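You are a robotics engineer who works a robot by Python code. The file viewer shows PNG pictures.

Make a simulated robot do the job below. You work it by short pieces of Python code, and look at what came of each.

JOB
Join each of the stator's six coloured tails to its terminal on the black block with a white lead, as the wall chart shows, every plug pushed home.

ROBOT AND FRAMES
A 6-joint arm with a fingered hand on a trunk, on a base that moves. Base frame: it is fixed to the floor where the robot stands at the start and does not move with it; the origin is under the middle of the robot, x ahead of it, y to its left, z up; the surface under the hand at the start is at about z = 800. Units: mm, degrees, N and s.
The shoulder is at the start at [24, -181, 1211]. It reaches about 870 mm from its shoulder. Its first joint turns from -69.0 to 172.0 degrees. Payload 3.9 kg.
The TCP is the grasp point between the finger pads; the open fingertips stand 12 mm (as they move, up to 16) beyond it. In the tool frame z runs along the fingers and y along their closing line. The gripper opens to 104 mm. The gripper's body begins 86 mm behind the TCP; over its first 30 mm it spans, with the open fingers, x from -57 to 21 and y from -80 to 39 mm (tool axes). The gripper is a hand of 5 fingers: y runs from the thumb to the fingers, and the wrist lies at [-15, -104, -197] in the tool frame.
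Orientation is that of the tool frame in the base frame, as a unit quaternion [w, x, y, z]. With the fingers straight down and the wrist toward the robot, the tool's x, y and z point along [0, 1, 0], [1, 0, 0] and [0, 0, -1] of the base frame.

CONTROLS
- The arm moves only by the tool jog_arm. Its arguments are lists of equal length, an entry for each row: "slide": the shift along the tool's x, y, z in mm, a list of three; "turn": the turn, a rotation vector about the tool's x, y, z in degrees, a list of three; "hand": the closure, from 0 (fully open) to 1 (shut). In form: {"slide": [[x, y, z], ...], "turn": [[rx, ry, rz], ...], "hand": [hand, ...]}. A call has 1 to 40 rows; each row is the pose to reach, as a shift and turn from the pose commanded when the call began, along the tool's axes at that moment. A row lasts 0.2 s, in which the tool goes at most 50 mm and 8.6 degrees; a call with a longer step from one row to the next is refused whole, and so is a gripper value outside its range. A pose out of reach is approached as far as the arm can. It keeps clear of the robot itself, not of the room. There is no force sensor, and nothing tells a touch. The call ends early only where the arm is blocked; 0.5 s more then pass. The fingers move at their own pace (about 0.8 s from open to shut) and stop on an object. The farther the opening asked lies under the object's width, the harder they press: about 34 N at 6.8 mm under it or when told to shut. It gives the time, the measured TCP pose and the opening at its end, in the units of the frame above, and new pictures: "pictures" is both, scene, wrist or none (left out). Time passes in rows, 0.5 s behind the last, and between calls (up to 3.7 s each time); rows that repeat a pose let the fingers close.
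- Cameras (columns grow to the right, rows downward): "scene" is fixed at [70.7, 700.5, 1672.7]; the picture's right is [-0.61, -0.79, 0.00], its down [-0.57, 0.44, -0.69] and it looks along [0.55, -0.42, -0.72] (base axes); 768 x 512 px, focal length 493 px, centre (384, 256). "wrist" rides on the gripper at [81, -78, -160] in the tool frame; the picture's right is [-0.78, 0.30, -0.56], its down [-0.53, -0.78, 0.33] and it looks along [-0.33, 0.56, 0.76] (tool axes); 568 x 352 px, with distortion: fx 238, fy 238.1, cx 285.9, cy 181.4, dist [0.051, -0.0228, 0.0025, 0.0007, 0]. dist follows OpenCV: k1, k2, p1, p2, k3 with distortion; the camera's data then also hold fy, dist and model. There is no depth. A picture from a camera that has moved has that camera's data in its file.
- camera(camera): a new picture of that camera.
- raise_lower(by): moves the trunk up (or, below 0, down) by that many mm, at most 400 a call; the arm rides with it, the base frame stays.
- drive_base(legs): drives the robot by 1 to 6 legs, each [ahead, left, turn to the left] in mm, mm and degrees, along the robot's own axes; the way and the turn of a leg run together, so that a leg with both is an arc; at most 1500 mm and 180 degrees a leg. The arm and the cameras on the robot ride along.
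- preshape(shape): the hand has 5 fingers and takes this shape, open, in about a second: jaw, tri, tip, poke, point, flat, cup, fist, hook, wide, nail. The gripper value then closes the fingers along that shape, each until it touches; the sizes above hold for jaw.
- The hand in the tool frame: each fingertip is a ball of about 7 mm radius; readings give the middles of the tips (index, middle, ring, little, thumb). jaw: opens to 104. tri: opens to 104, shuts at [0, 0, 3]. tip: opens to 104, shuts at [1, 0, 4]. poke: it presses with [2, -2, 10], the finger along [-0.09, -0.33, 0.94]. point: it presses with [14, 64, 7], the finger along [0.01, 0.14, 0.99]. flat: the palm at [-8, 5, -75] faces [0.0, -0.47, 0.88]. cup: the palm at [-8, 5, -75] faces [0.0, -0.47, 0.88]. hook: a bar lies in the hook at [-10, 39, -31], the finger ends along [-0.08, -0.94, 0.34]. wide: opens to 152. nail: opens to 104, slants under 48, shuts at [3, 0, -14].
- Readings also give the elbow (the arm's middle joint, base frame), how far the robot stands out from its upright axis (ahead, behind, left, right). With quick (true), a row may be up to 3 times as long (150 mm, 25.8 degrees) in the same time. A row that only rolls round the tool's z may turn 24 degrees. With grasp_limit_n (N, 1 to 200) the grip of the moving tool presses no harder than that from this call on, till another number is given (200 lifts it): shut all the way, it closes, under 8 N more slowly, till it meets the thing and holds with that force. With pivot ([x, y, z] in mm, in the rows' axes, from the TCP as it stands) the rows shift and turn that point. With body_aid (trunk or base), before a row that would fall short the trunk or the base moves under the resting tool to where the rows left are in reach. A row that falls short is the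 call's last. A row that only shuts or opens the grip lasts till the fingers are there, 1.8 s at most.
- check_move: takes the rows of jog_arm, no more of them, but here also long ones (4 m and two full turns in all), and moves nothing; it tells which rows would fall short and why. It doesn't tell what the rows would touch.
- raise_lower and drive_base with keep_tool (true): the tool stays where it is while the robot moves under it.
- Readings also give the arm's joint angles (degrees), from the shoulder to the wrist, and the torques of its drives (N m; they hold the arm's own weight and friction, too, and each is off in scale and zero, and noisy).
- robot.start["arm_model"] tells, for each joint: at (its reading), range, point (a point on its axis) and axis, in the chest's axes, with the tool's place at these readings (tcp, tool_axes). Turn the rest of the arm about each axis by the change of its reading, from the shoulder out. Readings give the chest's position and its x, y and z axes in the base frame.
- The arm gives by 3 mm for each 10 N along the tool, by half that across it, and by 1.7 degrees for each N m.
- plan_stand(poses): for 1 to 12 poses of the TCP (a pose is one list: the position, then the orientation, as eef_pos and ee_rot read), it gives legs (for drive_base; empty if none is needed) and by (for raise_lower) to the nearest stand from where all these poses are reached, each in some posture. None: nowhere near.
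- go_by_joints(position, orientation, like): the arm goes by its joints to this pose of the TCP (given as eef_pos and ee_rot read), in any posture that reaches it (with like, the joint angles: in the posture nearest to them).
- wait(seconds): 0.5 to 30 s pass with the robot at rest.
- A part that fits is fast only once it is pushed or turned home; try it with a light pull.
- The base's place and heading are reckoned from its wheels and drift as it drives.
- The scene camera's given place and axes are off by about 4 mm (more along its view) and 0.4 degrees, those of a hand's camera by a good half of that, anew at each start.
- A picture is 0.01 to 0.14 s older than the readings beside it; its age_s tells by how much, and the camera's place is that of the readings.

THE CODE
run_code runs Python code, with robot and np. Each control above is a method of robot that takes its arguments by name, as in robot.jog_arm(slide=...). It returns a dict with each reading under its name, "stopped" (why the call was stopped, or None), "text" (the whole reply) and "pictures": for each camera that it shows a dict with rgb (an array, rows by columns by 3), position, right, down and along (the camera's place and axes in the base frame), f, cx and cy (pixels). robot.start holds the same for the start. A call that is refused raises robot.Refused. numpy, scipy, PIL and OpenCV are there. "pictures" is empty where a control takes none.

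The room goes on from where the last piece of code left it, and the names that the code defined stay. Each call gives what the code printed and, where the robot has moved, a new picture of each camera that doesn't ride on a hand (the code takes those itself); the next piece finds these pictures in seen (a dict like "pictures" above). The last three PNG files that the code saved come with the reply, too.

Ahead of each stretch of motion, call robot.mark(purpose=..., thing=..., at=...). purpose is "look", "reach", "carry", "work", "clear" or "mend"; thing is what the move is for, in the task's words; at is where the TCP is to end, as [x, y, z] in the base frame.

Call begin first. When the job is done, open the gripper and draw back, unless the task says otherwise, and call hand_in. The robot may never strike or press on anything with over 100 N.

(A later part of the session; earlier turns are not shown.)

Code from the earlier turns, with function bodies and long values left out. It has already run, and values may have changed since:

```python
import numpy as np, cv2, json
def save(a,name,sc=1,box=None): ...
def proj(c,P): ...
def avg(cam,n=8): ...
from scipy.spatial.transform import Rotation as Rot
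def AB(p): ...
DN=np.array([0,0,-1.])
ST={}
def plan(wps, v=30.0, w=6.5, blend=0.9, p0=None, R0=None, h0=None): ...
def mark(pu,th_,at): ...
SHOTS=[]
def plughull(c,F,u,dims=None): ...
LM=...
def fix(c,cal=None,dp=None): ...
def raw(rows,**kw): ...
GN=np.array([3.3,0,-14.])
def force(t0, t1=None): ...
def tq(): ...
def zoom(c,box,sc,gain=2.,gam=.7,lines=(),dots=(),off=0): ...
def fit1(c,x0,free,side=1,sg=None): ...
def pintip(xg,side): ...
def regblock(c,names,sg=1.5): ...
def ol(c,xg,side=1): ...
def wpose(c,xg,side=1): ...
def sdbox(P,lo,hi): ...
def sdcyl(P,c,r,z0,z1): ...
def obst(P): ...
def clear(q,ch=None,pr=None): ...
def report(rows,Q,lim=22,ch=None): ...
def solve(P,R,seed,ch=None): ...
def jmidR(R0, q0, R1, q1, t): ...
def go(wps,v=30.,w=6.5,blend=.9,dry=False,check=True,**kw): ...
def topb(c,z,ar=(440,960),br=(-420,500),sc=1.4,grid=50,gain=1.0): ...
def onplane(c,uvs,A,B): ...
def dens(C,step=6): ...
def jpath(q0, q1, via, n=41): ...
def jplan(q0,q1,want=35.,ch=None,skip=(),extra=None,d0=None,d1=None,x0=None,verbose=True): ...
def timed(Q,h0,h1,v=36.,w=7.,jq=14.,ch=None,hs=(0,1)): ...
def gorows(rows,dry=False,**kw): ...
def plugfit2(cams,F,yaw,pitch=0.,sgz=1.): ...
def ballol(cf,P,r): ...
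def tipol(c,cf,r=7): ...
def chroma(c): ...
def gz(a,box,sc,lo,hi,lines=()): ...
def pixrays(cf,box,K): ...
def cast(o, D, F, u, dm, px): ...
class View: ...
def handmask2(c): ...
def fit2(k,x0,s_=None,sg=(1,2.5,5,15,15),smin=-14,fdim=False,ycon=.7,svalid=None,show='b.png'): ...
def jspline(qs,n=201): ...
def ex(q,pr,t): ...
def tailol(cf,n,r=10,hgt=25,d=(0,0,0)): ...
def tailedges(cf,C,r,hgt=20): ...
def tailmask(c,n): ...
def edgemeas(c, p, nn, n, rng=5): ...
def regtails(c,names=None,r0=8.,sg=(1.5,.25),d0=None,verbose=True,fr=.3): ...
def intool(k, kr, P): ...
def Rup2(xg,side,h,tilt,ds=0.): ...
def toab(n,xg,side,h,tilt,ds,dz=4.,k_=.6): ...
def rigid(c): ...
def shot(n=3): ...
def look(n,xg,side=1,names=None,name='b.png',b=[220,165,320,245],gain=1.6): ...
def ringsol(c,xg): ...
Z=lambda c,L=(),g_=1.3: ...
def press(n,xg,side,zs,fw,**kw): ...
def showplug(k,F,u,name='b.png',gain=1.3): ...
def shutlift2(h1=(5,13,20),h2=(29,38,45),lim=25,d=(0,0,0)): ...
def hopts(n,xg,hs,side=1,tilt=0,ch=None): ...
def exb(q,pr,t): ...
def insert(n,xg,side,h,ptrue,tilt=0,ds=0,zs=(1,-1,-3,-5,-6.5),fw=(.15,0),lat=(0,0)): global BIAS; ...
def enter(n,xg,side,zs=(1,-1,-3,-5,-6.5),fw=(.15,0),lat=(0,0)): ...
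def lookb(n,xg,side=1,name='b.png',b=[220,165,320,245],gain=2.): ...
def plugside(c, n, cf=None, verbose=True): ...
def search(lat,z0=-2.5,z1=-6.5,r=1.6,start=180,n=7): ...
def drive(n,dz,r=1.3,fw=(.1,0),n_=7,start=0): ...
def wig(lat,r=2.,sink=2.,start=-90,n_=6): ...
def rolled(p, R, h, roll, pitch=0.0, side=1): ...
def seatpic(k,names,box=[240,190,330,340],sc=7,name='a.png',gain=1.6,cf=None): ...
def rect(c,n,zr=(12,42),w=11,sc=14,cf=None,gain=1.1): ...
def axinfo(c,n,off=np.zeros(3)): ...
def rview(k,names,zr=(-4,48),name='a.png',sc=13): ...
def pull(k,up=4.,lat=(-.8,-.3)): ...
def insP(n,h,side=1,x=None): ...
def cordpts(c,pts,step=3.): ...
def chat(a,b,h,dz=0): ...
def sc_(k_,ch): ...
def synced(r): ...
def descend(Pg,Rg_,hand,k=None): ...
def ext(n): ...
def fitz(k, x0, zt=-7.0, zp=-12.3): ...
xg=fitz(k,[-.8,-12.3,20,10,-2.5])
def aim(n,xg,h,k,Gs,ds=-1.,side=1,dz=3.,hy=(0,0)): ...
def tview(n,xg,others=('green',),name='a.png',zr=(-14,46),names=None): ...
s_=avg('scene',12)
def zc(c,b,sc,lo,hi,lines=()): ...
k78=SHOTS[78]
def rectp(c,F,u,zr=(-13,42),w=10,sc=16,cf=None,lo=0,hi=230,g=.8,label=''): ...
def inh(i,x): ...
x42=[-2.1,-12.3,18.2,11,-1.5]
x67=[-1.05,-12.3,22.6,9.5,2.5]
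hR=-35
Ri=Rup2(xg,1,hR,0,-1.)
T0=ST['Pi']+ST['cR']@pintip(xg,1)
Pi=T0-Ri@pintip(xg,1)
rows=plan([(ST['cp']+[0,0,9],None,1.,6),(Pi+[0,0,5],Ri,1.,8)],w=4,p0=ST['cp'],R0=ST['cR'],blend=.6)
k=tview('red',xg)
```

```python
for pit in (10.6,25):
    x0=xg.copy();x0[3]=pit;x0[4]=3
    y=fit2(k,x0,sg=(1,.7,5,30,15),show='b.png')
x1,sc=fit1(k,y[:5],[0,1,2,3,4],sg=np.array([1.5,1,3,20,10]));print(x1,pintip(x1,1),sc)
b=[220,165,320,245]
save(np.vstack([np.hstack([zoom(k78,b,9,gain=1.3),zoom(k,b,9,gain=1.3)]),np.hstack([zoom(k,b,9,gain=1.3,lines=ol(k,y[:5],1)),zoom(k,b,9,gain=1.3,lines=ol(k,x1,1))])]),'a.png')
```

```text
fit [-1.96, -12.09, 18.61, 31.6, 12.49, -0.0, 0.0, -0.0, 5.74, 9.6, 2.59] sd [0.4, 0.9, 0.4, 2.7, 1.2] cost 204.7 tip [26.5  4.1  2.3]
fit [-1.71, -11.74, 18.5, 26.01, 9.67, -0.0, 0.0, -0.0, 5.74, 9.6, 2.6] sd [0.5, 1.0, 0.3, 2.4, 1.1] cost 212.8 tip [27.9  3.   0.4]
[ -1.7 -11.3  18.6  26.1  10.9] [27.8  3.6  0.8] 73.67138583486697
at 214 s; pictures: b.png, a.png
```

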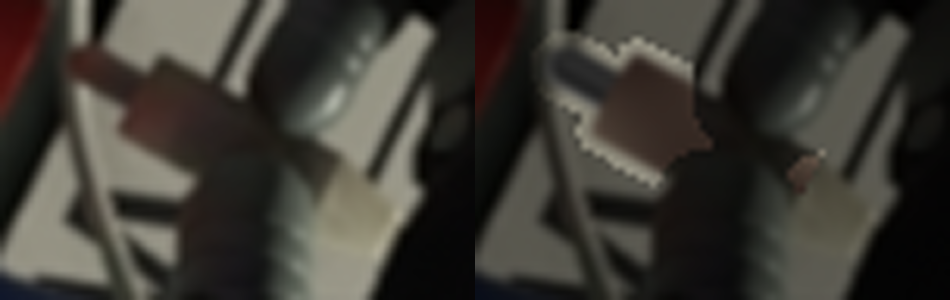

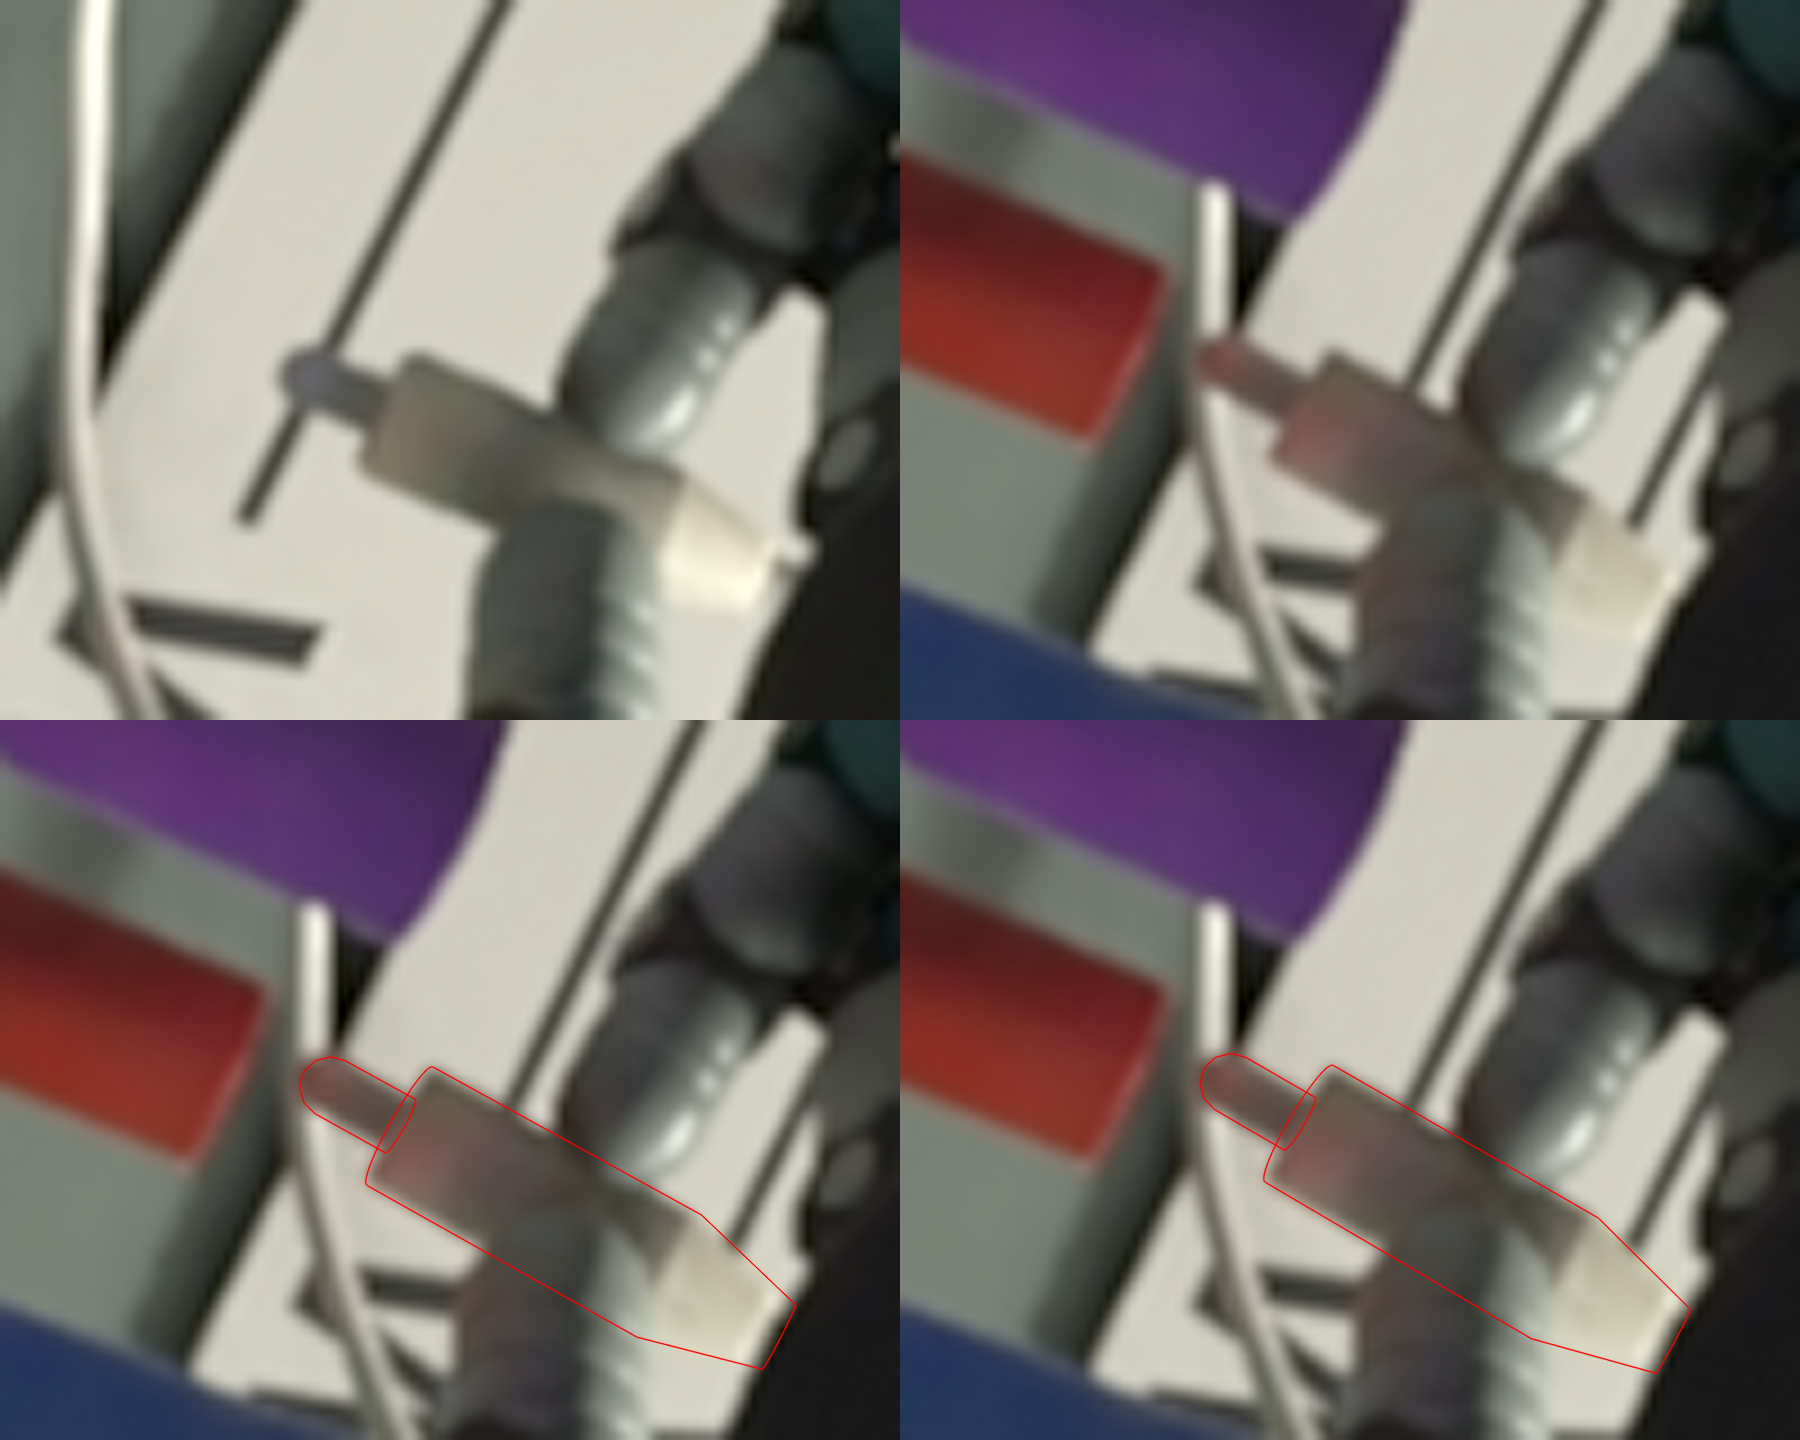

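```python
xh,sc=fit1(k,[-1.6,-12.,18.6,21,8],[0,2,4],sg=np.array([1.5,3,3,12,10]));print(xh,pintip(xh,1))
Gs=k['Gs'];ray=Gs-fix(k)['position'];ray[2]=0;ray/=np.linalg.norm(ray);lft=np.cross([0,0,1.],ray)
tipw=k['p']+k['R']@pintip(xh,1);print('tip-sock ray,left,z',np.round([(tipw-Gs)@ray,(tipw-Gs)@lft,(tipw-Gs)[2]],1))
d=Gs-4.2*ray-tipw;p0=ST['cp'].copy();dl=d*[1,1,0]-.6*ray
raw([(p0+dl*.4,None,1.),(p0+dl*.85+[0,0,-1],None,1.),(p0+dl+[0,0,d[2]*.6],None,1.),(p0+dl+[0,0,d[2]-.8],None,1.)]);print(force(ST['t0']))
k=tview('red',xh,others=());tipw=k['p']+k['R']@pintip(xh,1);print('tip-sock ray,left,z',np.round([(tipw-k['Gs'])@ray,(tipw-k['Gs'])@lft,(tipw-k['Gs'])[2]],1))
save(np.hstack([inh(81,xh),inh(k['id'],xh)]),'b.png')
```

```text
[ -2.1 -12.   18.5  21.    8.9] [28.9  2.2 -2. ]
tip-sock ray,left,z [6.6 3.  6.2]
t 215.3 stopped None pos [789.5, 312.7, 1013.2] AB [ 839.8  125.6 1013.2] gap 4.9 tips [4.5, 7.9, -13.9] [4.7, -11.8, -14.6] 
  q [10.7, 26.8, 0.0, 97.6, -41.6, -52.0, -15.8] tq [7.92, 8.43, 0.99, 5.09, -0.25, 0.36, 0.05] chest [69.3, 120.9, 1237.2]
  miss [-1.7  2.1  1.7] [-0.1  0.1 -0.1]
[ 0.7 -0.4  2.5]
pin-sock [-5.   0.9  0.1] seen [840.6 132.5 985.1]
# 82 axis at x=3 [ 3.   6.1 -2.2] tips [4.5, 7.9, -13.9] [4.7, -11.8, -14.6] pinch h 25.8 rigid-cmd [-1.8  2.7  1.6]
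tip-sock ray,left,z [-5.1 -0.1  0.1]
at 215 s; pictures: scene, a.png, b.png
```

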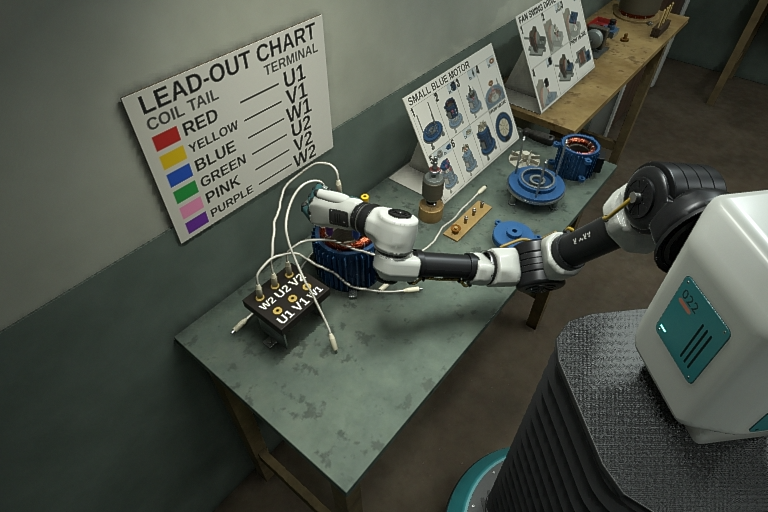

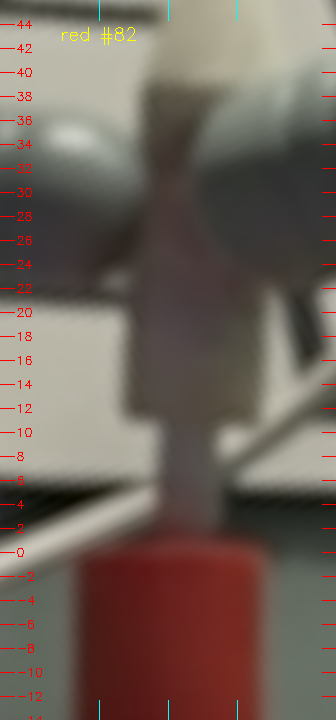

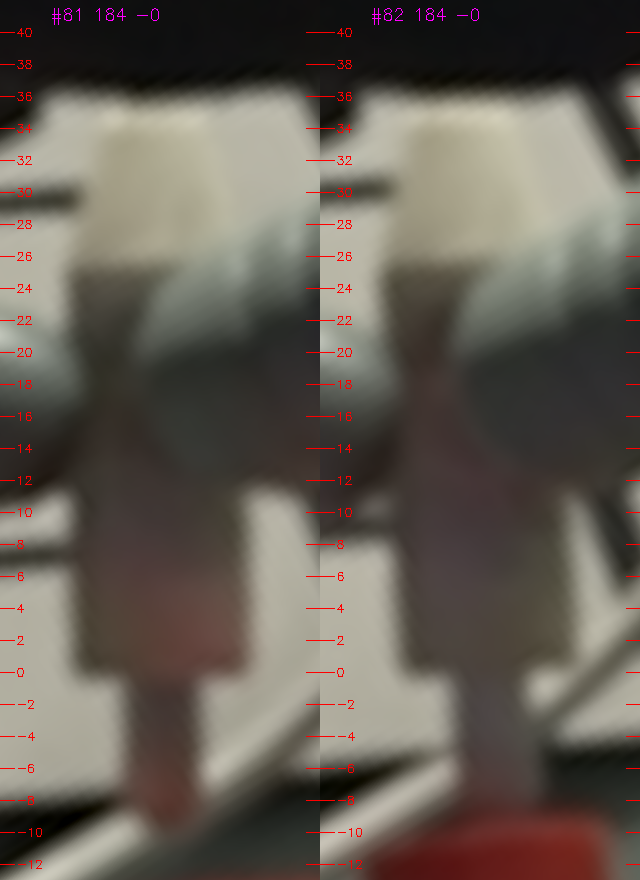

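```python
k2=tview('red',xh,others=())
save(np.hstack([inh(81,xh),inh(82,xh),inh(k2['id'],xh)]),'b.png')
y=fit2(k2,xh,sg=(1,.7,5,30,15),show=None)
s2=avg('scene',12)
b=[275,155,365,235]
F_,u_=wpose(k2,xh)
save(np.hstack([zoom(s_,b,10,gain=1.1),zoom(s2,b,10,gain=1.1,lines=[plughull(fix(s2),F_,u_),proj(fix(s2),np.array([F_-36*u_,F_-70*u_]))])]),'c.png')
```

```text
pin-sock [-4.6  1.1 -0.4] seen [840.4 132.5 985.5]
# 83 axis at x=3 [ 3.   5.6 -2.5] tips [4.5, 7.9, -13.9] [4.7, -11.8, -14.6] pinch h 25.3 rigid-cmd [-1.6  2.8  1.5]
fit [-1.98, -12.44, 18.4, 44.38, 15.47, 0.0, -0.0, 0.0, 5.75, 9.6, 2.59] sd [0.5, 1.0, 0.5, 1.8, 0.9] cost 133.8 tip [22.3  5.5  6.4]
at 216 s; pictures: a.png, b.png, c.png
```

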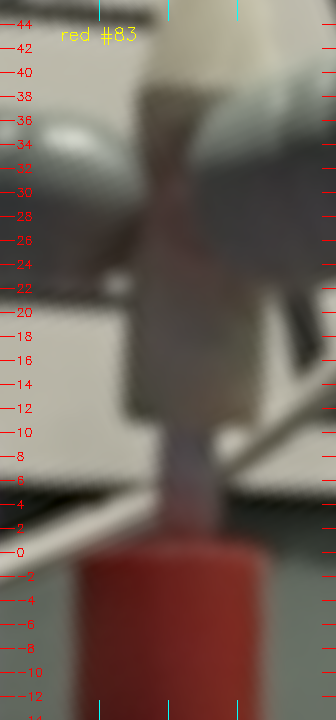

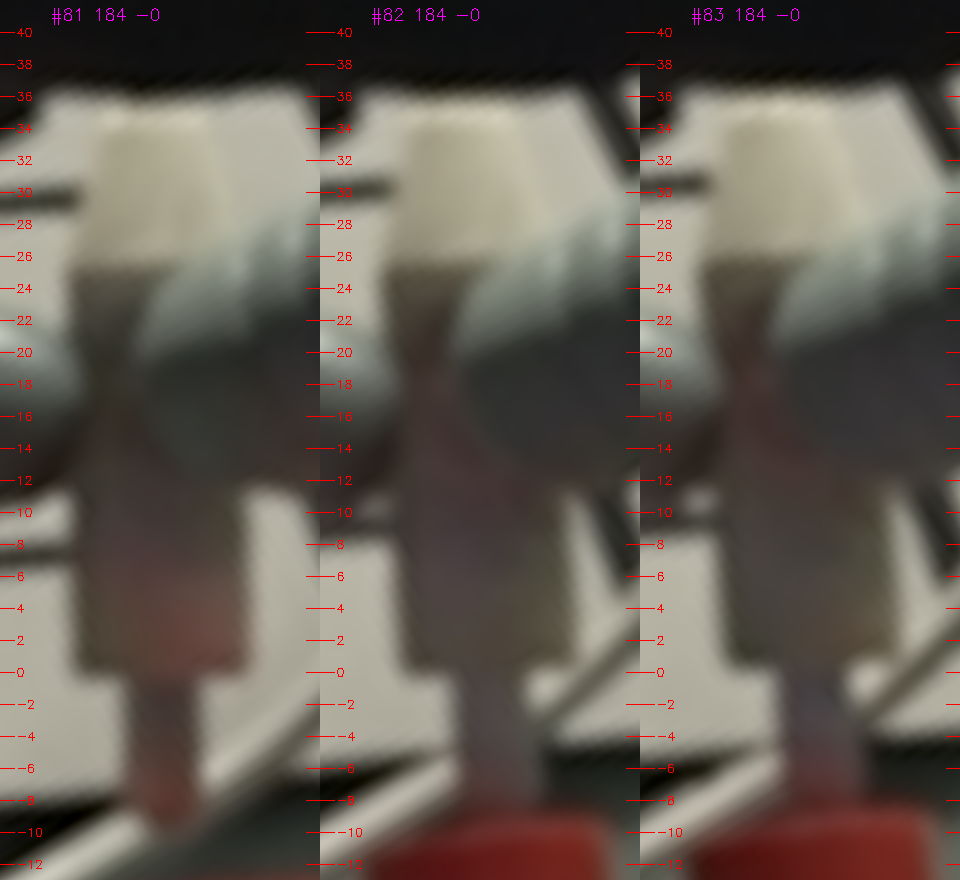

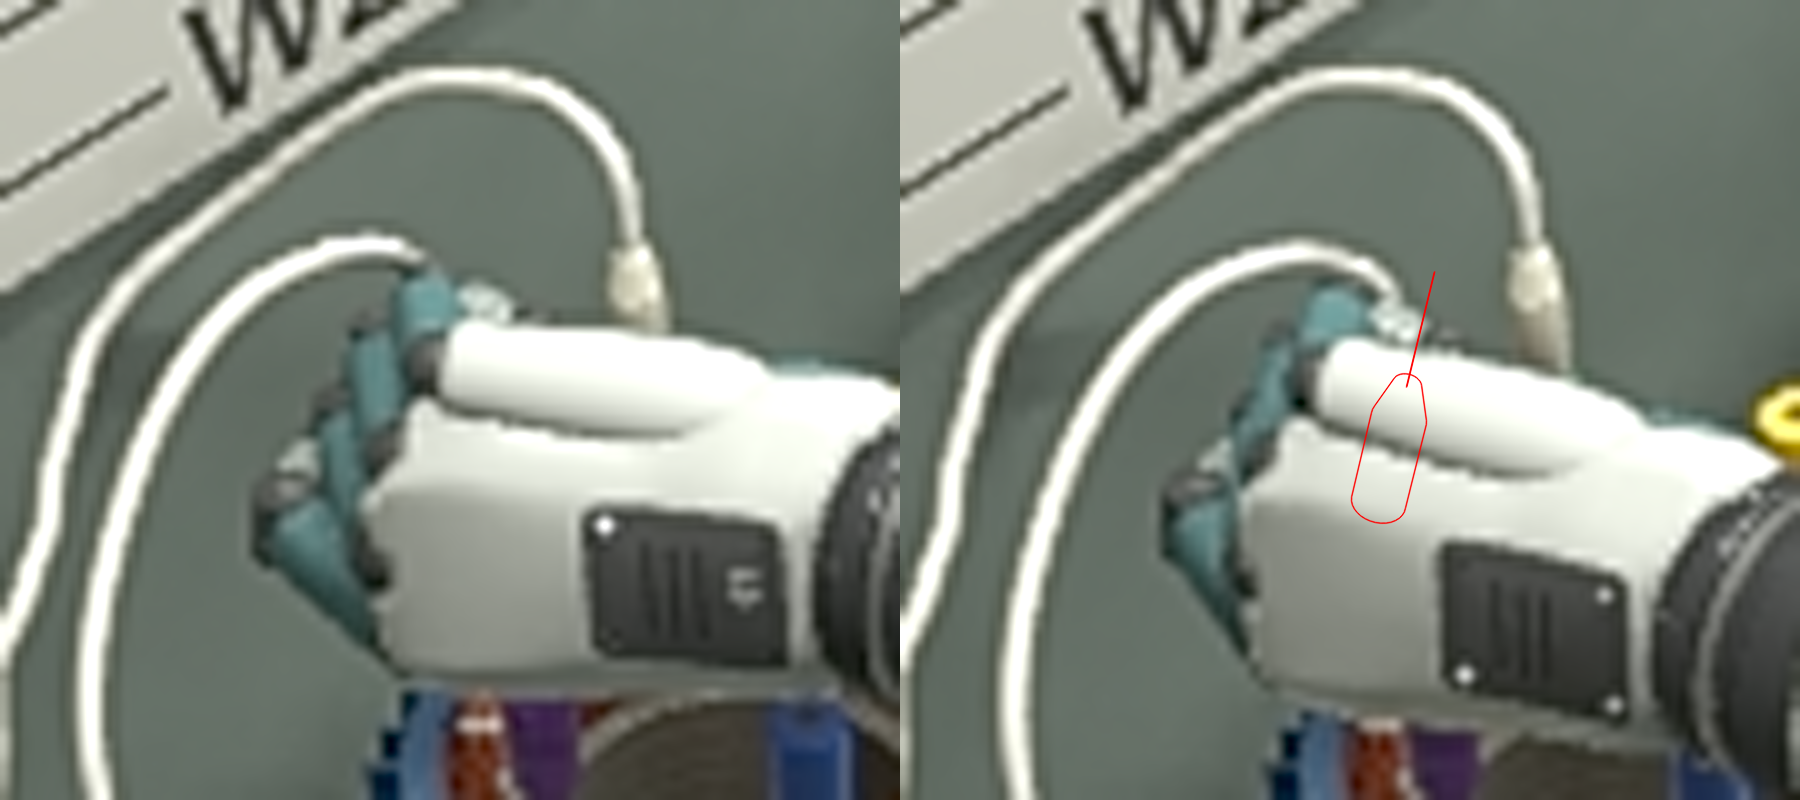

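```python
t1=tq();p0=ST['cp'].copy()
raw([(p0+1.2*lft+[0,0,-.3],None,1.),(p0+1.5*lft+[0,0,-1.8]+.7*ray,None,1.),(p0+1.5*lft+[0,0,-2.6]+2*ray,None,1.)]);print(force(t1),force(ST['t0']))
k=tview('red',xh,others=());tipw=k['p']+k['R']@pintip(xh,1);print('tip-sock ray,left,z',np.round([(tipw-k['Gs'])@ray,(tipw-k['Gs'])@lft,(tipw-k['Gs'])[2]],1))
save(np.hstack([inh(81,xh),inh(83,xh),inh(k['id'],xh)]),'b.png')
```

```text
t 216.6 stopped None pos [791.9, 313.4, 1013.1] AB [ 842.3  125.8 1013.1] gap 3.4 tips [4.5, 7.9, -13.9] [3.6, -10.7, -14.9] 
  q [11.0, 26.8, 0.0, 96.9, -41.7, -51.5, -15.6] tq [6.54, 8.31, 0.52, 4.1, 0.17, 0.28, 0.21] chest [67.1, 121.2, 1236.8]
  miss [-1.2  1.2  4.2] [0.1 0.2 0.1]
[-1.4 -0.   2.2] [-0.7 -0.4  4.7]
pin-sock [-3.3  1.6 -0.5] seen [841.2 132.5 985.8]
# 84 axis at x=3 [ 3.   4.5 -3.2] tips [4.5, 7.9, -13.9] [3.6, -10.7, -14.9] pinch h 25.3 rigid-cmd [-1.7  2.2  4.3]
tip-sock ray,left,z [-3.6  0.9 -0.5]
at 217 s; pictures: scene, a.png, b.png
```

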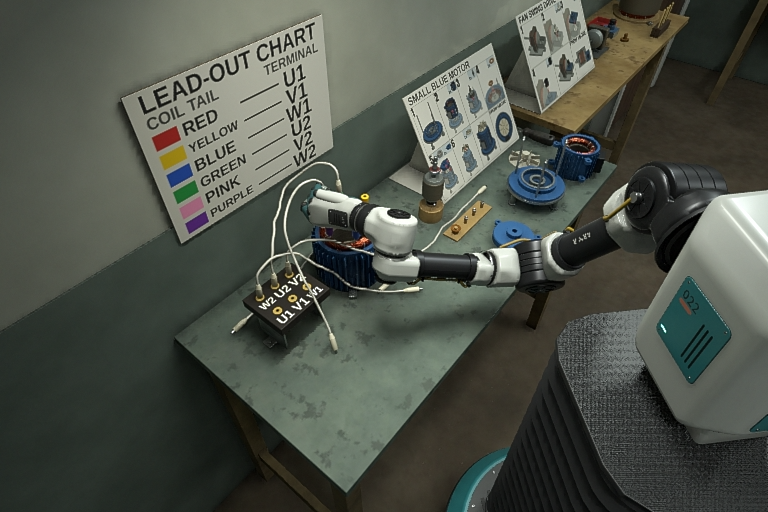

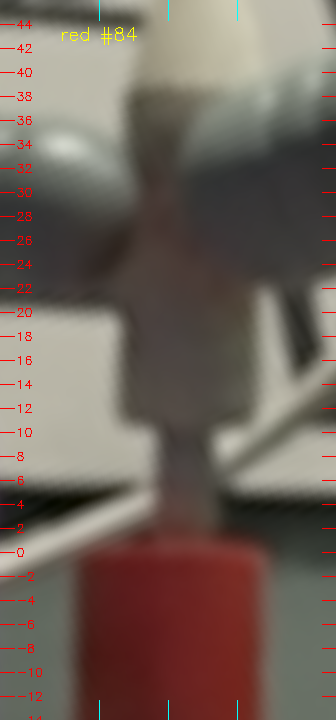

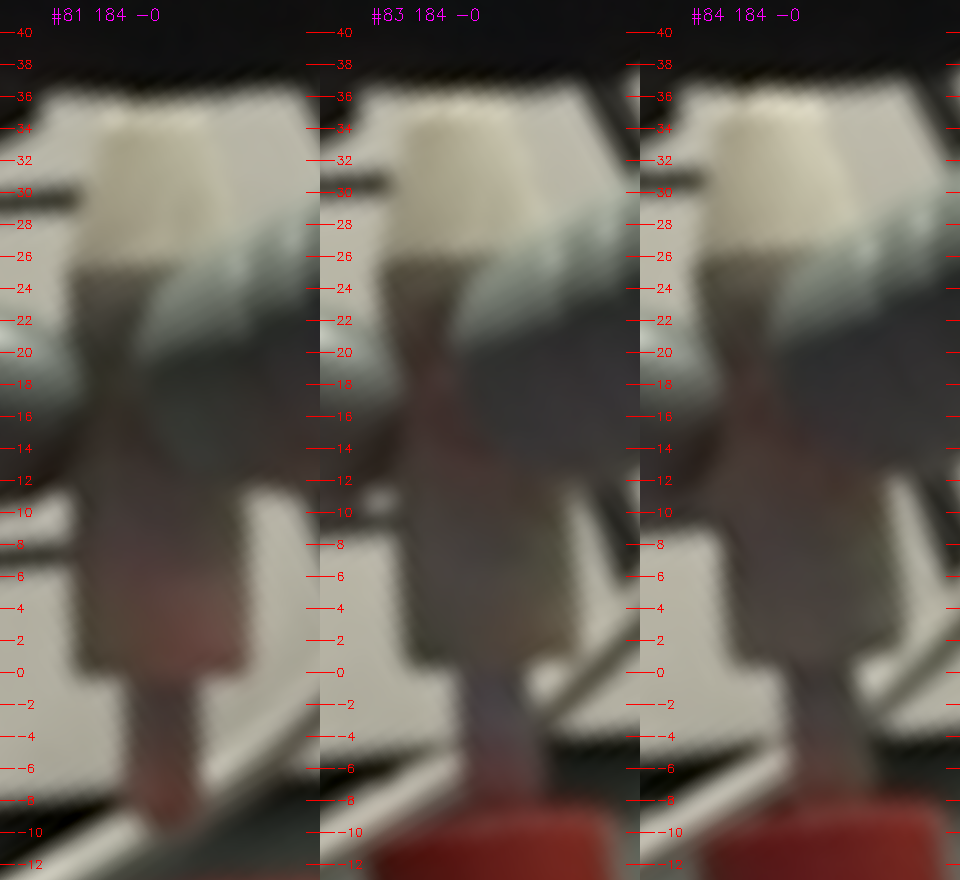

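```python
for i,c in enumerate(SHOTS):
    if c['p'][2]<870:
        print(i,AB(c['p']),'theta',np.degrees(np.arcsin(c['R'][2,0])).round(1),'roll',np.degrees(np.arcsin(c['R'][2,1])).round(1),c['tips'][0],c['tips'][4],'pinch z',(c['p']+c['R']@np.array([3,-2,-12.3]))[2].round(1))
print(GN)
```

```text
3 [625.7 383.6 813.7] theta 38.2 roll 0.1 [-0.3, 19.4, 4.3] [0.3, -20.1, 3.1] pinch z 825.2
4 [622.9 382.  815.7] theta 38.3 roll 0.1 [1.9, 5.4, 0.6] [1.1, -4.5, -1.0] pinch z 827.2
5 [621.9 382.1 845.8] theta 38.0 roll -0.1 [2.0, 4.5, 3.6] [-3.2, -3.2, 2.6] pinch z 857.3
6 [621.9 382.1 845.6] theta 38.0 roll -0.1 [2.9, 18.2, -12.9] [3.8, -18.1, -15.2] pinch z 857.1
7 [620.6 387.7 795.1] theta 21.8 roll -0.1 [2.9, 18.2, -12.9] [3.3, -19.4, -14.8] pinch z 807.6
8 [621.6 388.3 793.4] theta 21.8 roll 0.0 [3.7, 8.5, -13.7] [3.1, -16.0, -15.5] pinch z 805.9
9 [621.3 387.2 827.9] theta 21.8 roll 0.0 [3.2, 8.4, -12.2] [3.1, -13.0, -15.5] pinch z 840.4
15 [542.9 405.  805.1] theta 11.7 roll -0.0 [3.2, 17.1, -14.8] [2.1, -17.4, -14.5] pinch z 817.8
16 [542.3 405.  793.1] theta 12.4 roll 0.1 [3.2, 17.1, -14.8] [2.9, -16.4, -15.0] pinch z 805.8
17 [542.8 404.7 792.6] theta 12.3 roll 0.2 [3.4, 11.0, -13.7] [3.2, -12.3, -16.0] pinch z 805.3
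18 [543.4 405.5 827.8] theta 12.3 roll 0.0 [3.4, 9.6, -13.3] [2.9, -13.1, -15.6] pinch z 840.5
25 [573.1  98.4 806.7] theta 20.1 roll 0.0 [1.6, 17.6, -13.7] [2.0, -19.0, -14.7] pinch z 819.3
26 [568.6  98.2 793. ] theta 17.1 roll -0.1 [1.6, 17.6, -13.7] [3.0, -18.7, -15.1] pinch z 805.6
27 [570.1  98.8 792.8] theta 17.1 roll -0.1 [4.4, 9.1, -13.7] [1.6, -13.0, -15.1] pinch z 805.4
28 [569.9  98.3 828.7] theta 17.1 roll -0.1 [4.4, 9.1, -13.7] [1.6, -13.0, -15.1] pinch z 841.3
29 [569.9  98.3 828.7] theta 17.1 roll -0.1 [4.4, 9.1, -13.7] [1.6, -13.0, -15.1] pinch z 841.3
39 [587.5 423.4 807.8] theta 19.8 roll 0.0 [2.6, 17.4, -12.9] [1.4, -18.2, -15.3] pinch z 820.4
40 [587.6 424.8 810.5] theta 20.1 roll -0.0 [2.2, 10.6, -13.8] [2.8, -12.6, -15.2] pinch z 823.1
41 [586.7 423.6 836.3] theta 20.1 roll -0.1 [4.0, 7.2, -13.1] [2.8, -12.6, -15.2] pinch z 848.9
75 [485.  -29.8 807.9] theta 15.7 roll -0.2 [2.0, 18.5, -12.9] [2.1, -19.0, -15.6] pinch z 820.6
76 [483.2 -33.6 793.6] theta 15.0 roll -0.2 [2.0, 18.5, -12.9] [2.8, -19.4, -15.3] pinch z 806.3
77 [494.2 -34.6 817.6] theta 15.0 roll -0.2 [2.5, 10.3, -14.1] [2.8, -13.8, -15.2] pinch z 830.3
[  3.3   0.  -14. ]
at 217 s; pictures: none, as the robot has not moved
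```

```python
xh2,sc=fit1(k,[-1.6,-12.,18.5,18.5,4],[0,2,4],sg=np.array([1.5,3,3,12,10]));print(xh2,pintip(xh2,1))
tipw=k['p']+k['R']@pintip(xh2,1);print('tip-sock ray,left,z',np.round([(tipw-k['Gs'])@ray,(tipw-k['Gs'])@lft,(tipw-k['Gs'])[2]],1))
Tc=ST['cp']+ST['cR']@pintip(xh2,1)
Ri=Rot.from_rotvec(np.radians(6)*lft).as_matrix()@ST['cR'];print('down in tool',Ri.T@DN*57.3)
T1=Tc+5*ray+.6*lft+[0,0,6.5];tp=pintip(xh2,1)
Rm=Rot.from_rotvec(np.radians(3)*lft).as_matrix()@ST['cR'];R0_=ST['cR'].copy()
raw([(Tc+[0,0,3.5]-R0_@tp,R0_,1.),(Tc+[0,0,7]-R0_@tp,R0_,1.),(Tc+2.5*ray+[0,0,8.5]-Rm@tp,Rm,1.),(T1+[0,0,1.5]-Ri@tp,Ri,1.),(T1-Ri@tp,Ri,1.)]);ST['t0']=tq()
def tipinfo(k,x):
    tipw=k['p']+k['R']@pintip(x,1);r_=k['Gs']-fix(k)['position'];r_[2]=0;r_/=np.linalg.norm(r_);l_=np.cross([0,0,1.],r_);e=tipw-k['Gs'];print('tip-sock ray,left,z',np.round([e@r_,e@l_,e[2]],1));return r_,l_
k=tview('red',xh2,others=());tipinfo(k,xh2)
save(np.hstack([inh(81,xh2),inh(84,xh2),inh(k['id'],xh2)]),'b.png')
```

```text
[ -1.7 -12.   18.2  18.5   1.8] [29.4 -0.9 -3.2]
tip-sock ray,left,z [-5.9 -1.3 -0.9]
down in tool [55.1 -1.2 15.8]
t 217.9 stopped None pos [799.7, 315.4, 1014.5] AB [ 850.4  125.9 1014.5] gap 3.2 tips [4.6, 8.3, -12.5] [3.5, -12.5, -14.7] 
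  q [14.2, 27.9, 0.0, 98.6, -31.3, -57.0, -22.3] tq [9.4, 9.1, 0.76, 6.18, -1.16, 0.9, 0.05] chest [69.6, 119.8, 1236.3]
  miss [-1.3  2.3  0.1] [0.2 0.2 0. ]
pin-sock [ 0.  -0.3  3. ] seen [841.  132.2 984.3]
# 85 axis at x=3 [  3.    0.  -11.1] tips [4.6, 8.3, -12.5] [3.5, -12.5, -14.7] pinch h 30.5 rigid-cmd [-0.8  2.   0.2]
tip-sock ray,left,z [ 0.1 -0.3  3. ]
at 218 s; pictures: scene, a.png, b.png
```

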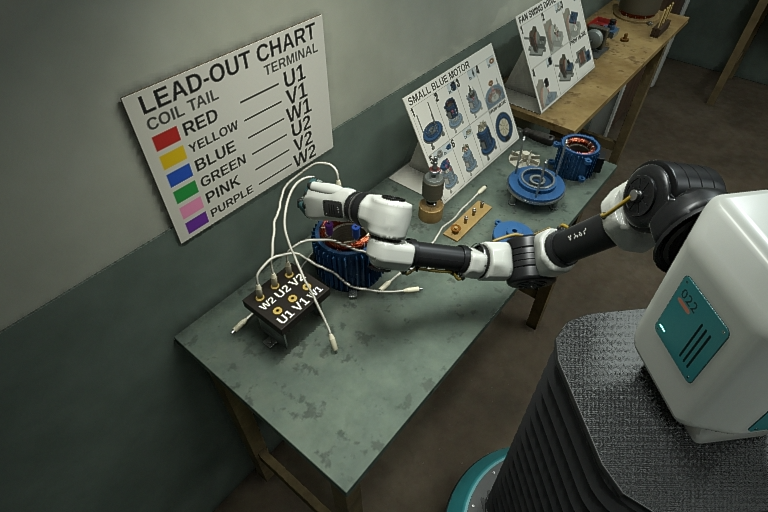

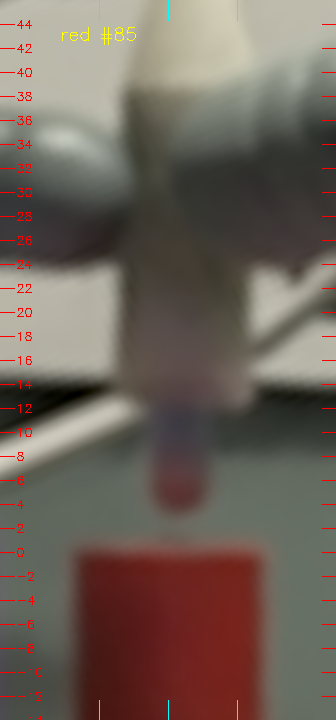

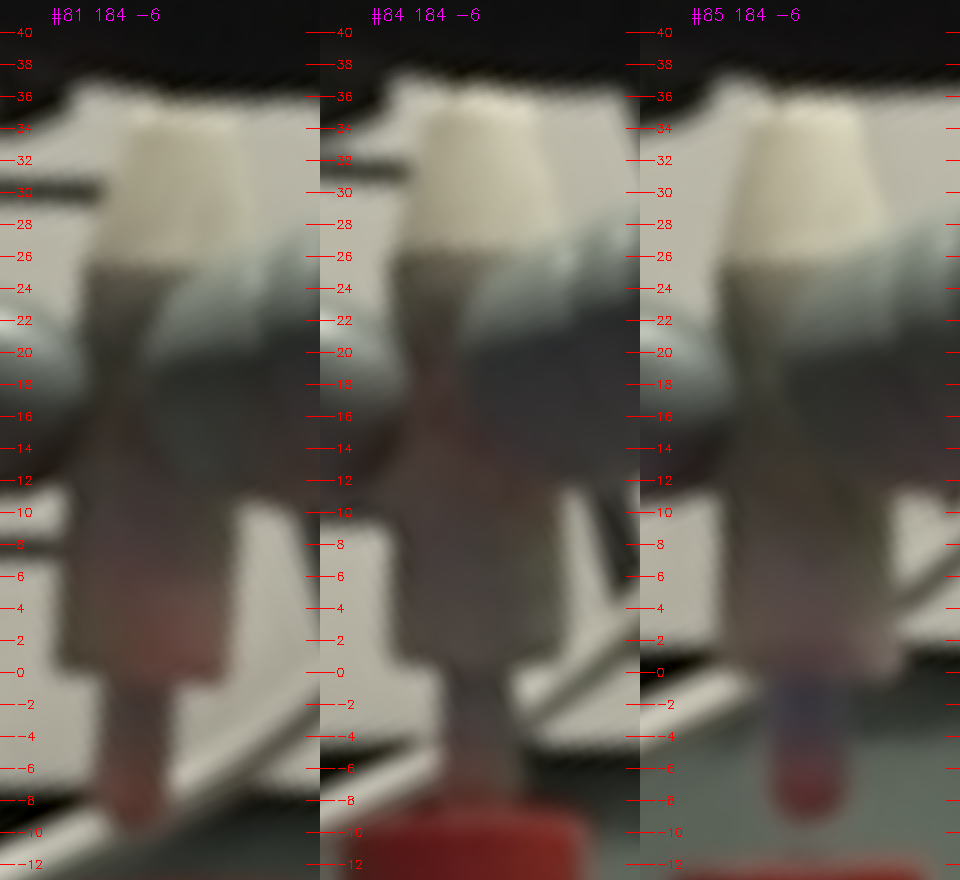

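```python
ray,lft=tipinfo(k,xh2)
mark('work','white lead: push its plug into the red tail',ST['cp']+[0,0,-15])
p0=ST['cp']+.5*lft+.3*ray
raw([(p0+[0,0,-z],None,1.) for z in (1.5,3.3,5,6.5,7.5)]);print(force(ST['t0']))
k=tview('red',xh2,others=());tipinfo(k,xh2)
```

```text
tip-sock ray,left,z [ 0.1 -0.3  3. ]
t 219.4 stopped None pos [798.7, 314.7, 1011.9] AB [ 849.2  125.5 1011.9] gap 3.2 tips [4.6, 8.3, -12.5] [3.2, -12.2, -14.9] 
  q [13.8, 27.9, 0.0, 97.9, -32.0, -56.1, -21.3] tq [6.2, 7.78, 0.5, 3.87, 0.28, -0.08, 0.2] chest [67.8, 120.5, 1236.4]
  miss [-2.6  1.1  5. ] [ 0.4  0.  -0.1]
[-0.6  1.   6.8]
pin-sock [-0.2 -0.4 -0.2] seen [840.  132.1 984.4]
# 86 axis at x=3 [  3.    0.3 -10.9] tips [4.6, 8.3, -12.5] [3.2, -12.2, -14.9] pinch h 27.3 rigid-cmd [-2.5  1.4  4.6]
tip-sock ray,left,z [-0.1 -0.4 -0.2]
at 219 s; pictures: scene, a.png
```

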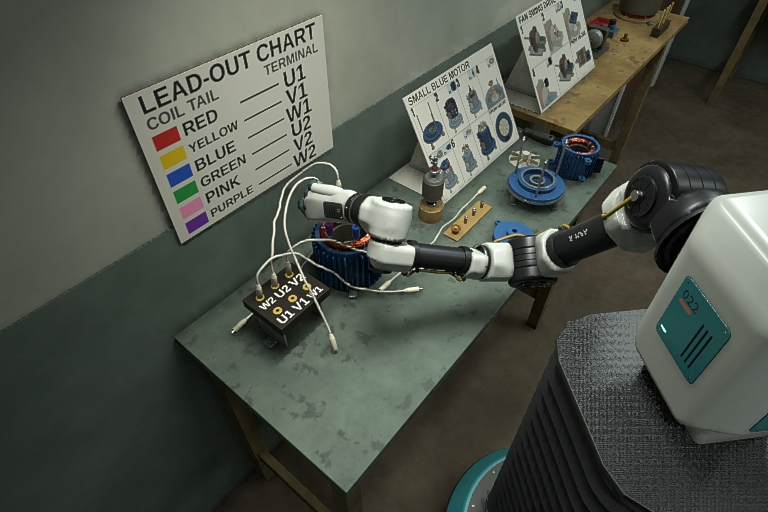

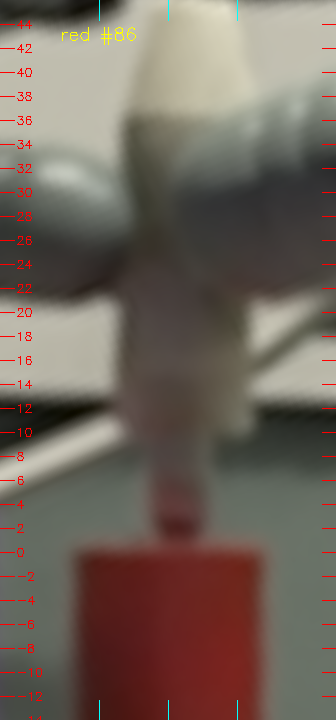

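```python
print('cam z',fix(k)['position'][2])
xh3,sc=fit1(SHOTS[85],[-1.6,-12.,18.5,24.5,4],[0,2,4],sg=np.array([1.5,3,3,12,10]));print(xh3,pintip(xh3,1));tipinfo(SHOTS[85],xh3);tipinfo(k,xh3)
tp=pintip(xh3,1);Tc=ST['cp']+ST['cR']@tp;R0_=ST['cR'].copy()
Rr=lambda a:Rot.from_rotvec(np.radians(a)*lft).as_matrix()@R0_
T1=Tc-3.3*ray+.5*lft+[0,0,7]
rows=[(Tc+[0,0,3.5]-R0_@tp,R0_,1.),(Tc+[0,0,7]-R0_@tp,R0_,1.),(Tc-1.5*ray+[0,0,8.5]-Rr(3.5)@tp,Rr(3.5),1.),(T1+[0,0,1.5]-Rr(7.5)@tp,Rr(7.5),1.),(T1-Rr(9)@tp,Rr(9),1.)]
print(Rr(9).T@DN*57.3);gorows(rows,dry=True);
```

```text
cam z 977.1301570330432
[ -2.3 -12.   18.2  24.5   4.7] [28.2 -0.  -0.5]
tip-sock ray,left,z [ 3.1 -0.8  3.4]
tip-sock ray,left,z [ 2.9 -0.9  0.2]
[52.2  2.6 23.4]
rows 5 err 0 maxstep 5.2 margin 45.0 body 32.0 0 min|q6| 56.0 minq4 97.0 end [ 18.3  29.5  99.2 -19.2 -65.  -28.4]
  near: {'red': (20, 'itip', 0), 'blue': (26, 'tmeta', 0), 'plug green': (23, 'tIP', 4), 'cord G': (26, 'tIP', 4)}
every row is in reach
fingertips at the last pose, as now bent (base frame): [[791.0, 328.0, 1014.0], [754.0, 334.0, 1045.0], [754.0, 333.0, 1062.0], [754.0, 333.0, 1076.0], [782.0, 311.0, 1017.0]]
at 219 s; pictures: scene
```

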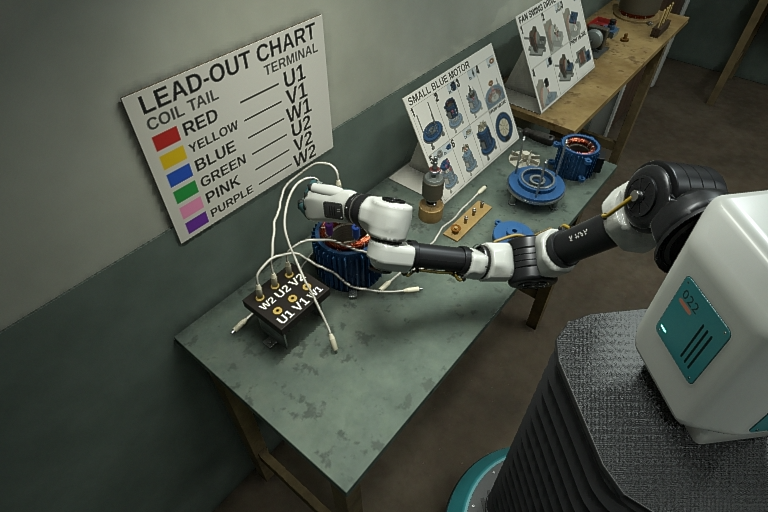

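```python
mark('mend','white lead: bring the pin from the rim over the hole of the red tail',rows[-1][0])
raw(rows);ST['t0']=tq()
k=tview('red',xh3,others=());ray,lft=tipinfo(k,xh3);print('cam z',fix(k)['position'][2])
save(np.hstack([rect(k,'red',zr=(-8,16),w=12,sc=28,cf=k['kr'],gain=1.6),rect(SHOTS[86],'red',zr=(-8,16),w=12,sc=28,cf=SHOTS[86]['kr'],gain=1.6)]),'b.png')
```

```text
t 220.7 stopped None pos [800.3, 315.6, 1013.6] AB [ 851.   126.  1013.6] gap 3.3 tips [5.0, 7.5, -14.2] [4.5, -12.4, -15.2] 
  q [17.9, 29.3, 0.0, 100.5, -19.7, -65.7, -28.4] tq [10.58, 8.79, 0.47, 5.57, -1.04, 0.88, 0.01] chest [69.5, 121.0, 1237.4]
  miss [-1.8  1.5  1.1] [-0.  -0.  -0.1]
pin-sock [-0.1  0.1  4.1] seen [840.2 132.  983.9]
# 87 axis at x=3 [  3.   -1.3 -11.7] tips [5.0, 7.5, -14.2] [4.5, -12.4, -15.2] pinch h 31.7 rigid-cmd [-1.9  1.8  1. ]
tip-sock ray,left,z [-0.1  0.1  4.1]
cam z 1009.6749564808837
at 221 s; pictures: scene, a.png, b.png
```

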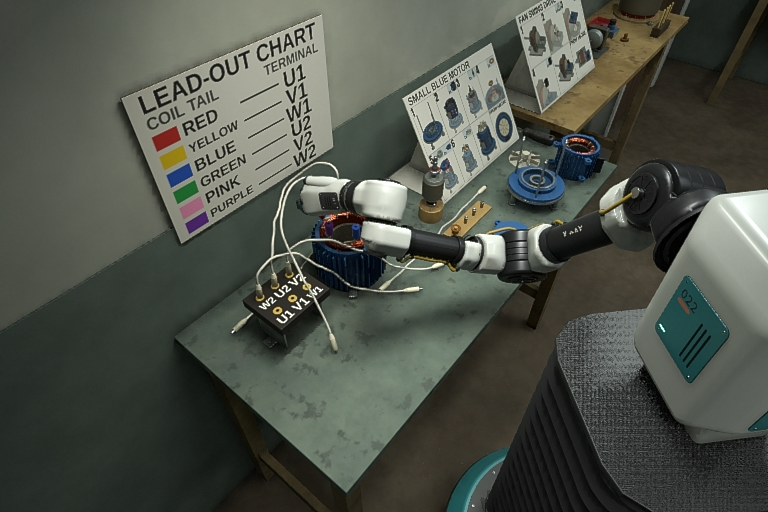

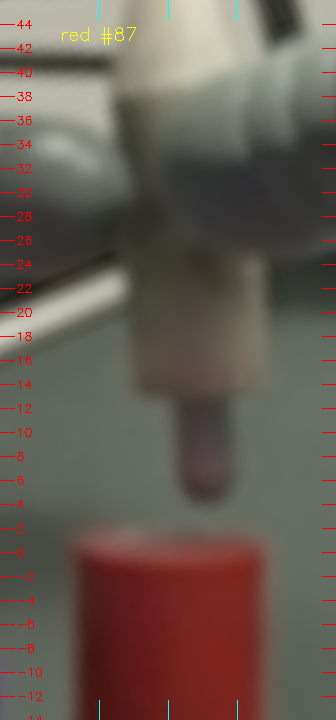

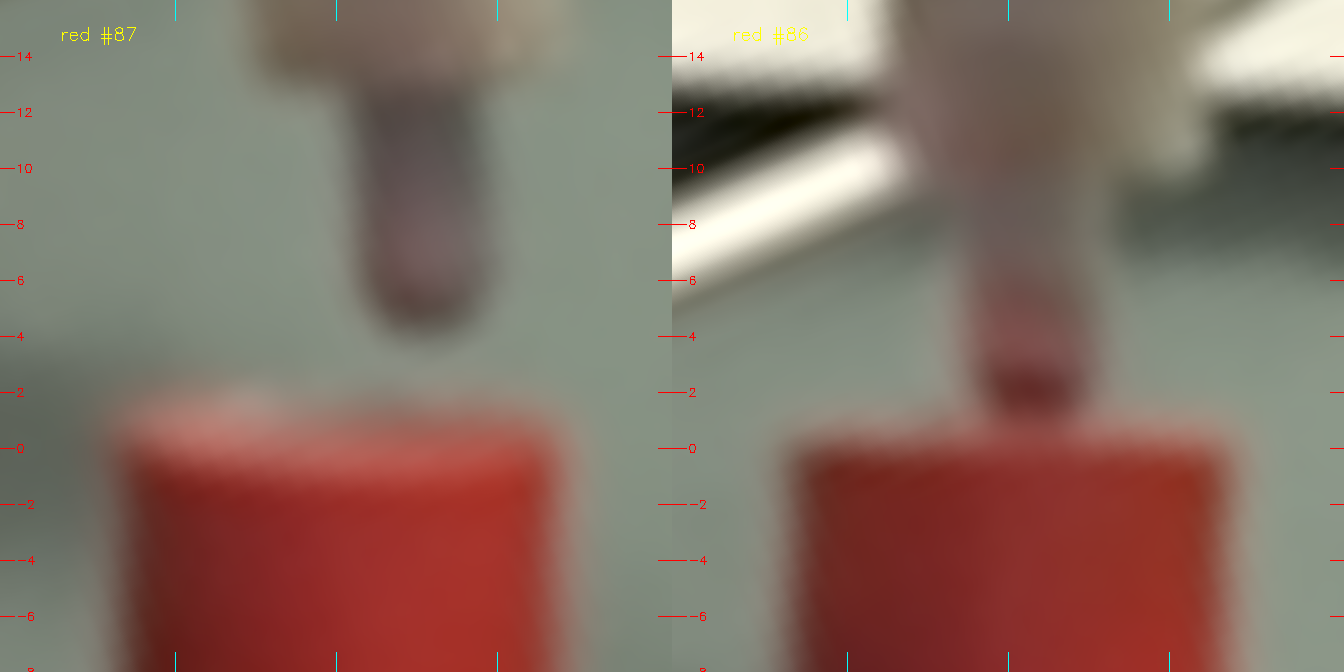

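```python
k3=shot(8)
save(np.hstack([inh(i,xh3) for i in (78,81,85,86,87,k3['id'])]),'a.png')
b=[200,120,360,280]
save(np.hstack([zoom(SHOTS[85],b,6,gain=1.4),zoom(k3,b,6,gain=1.4)]),'b.png')
s3=avg('scene',12);b=[265,150,365,250]
save(np.hstack([zoom(s2,b,9,gain=1.1),zoom(s3,b,9,gain=1.1)]),'c.png')
print(ST['r']['text'])
```

```text
time: 220.7
eef_pos: [800.3, 315.6, 1013.6]
ee_rot: [0.529, 0.154, 0.825, -0.126]
finger_gap: 3.3
shape: nail
fingertips: [[5.0, 7.5, -14.2], [-8.7, -2.4, -59.2], [-25.2, -3.9, -66.0], [-37.3, -5.3, -71.8], [4.5, -12.4, -15.2]]
joint angles: [17.9, 29.3, 0.0, 100.5, -19.7, -65.7, -28.4]
joint torques: [10.58, 8.79, 0.47, 5.57, -1.04, 0.88, 0.01]
elbow: [438.1, 73.9, 970.7]
joints allow a turn about the tool's z of: [170.0, -160.0]
trunk travel left (down, up): [-341.0, 116.0]
robot x, y, heading: [78.8, 139.9, 59.4]
stands out: [568.0, 297.0, 293.0, 534.0]
chest position: [69.5, 121.0, 1237.4]
chest axes: [[0.5093, 0.8598, -0.0378], [-0.8603, 0.5097, 0.0033], [0.0221, 0.0309, 0.9993]]
at 221 s; pictures: a.png, b.png, c.png
```

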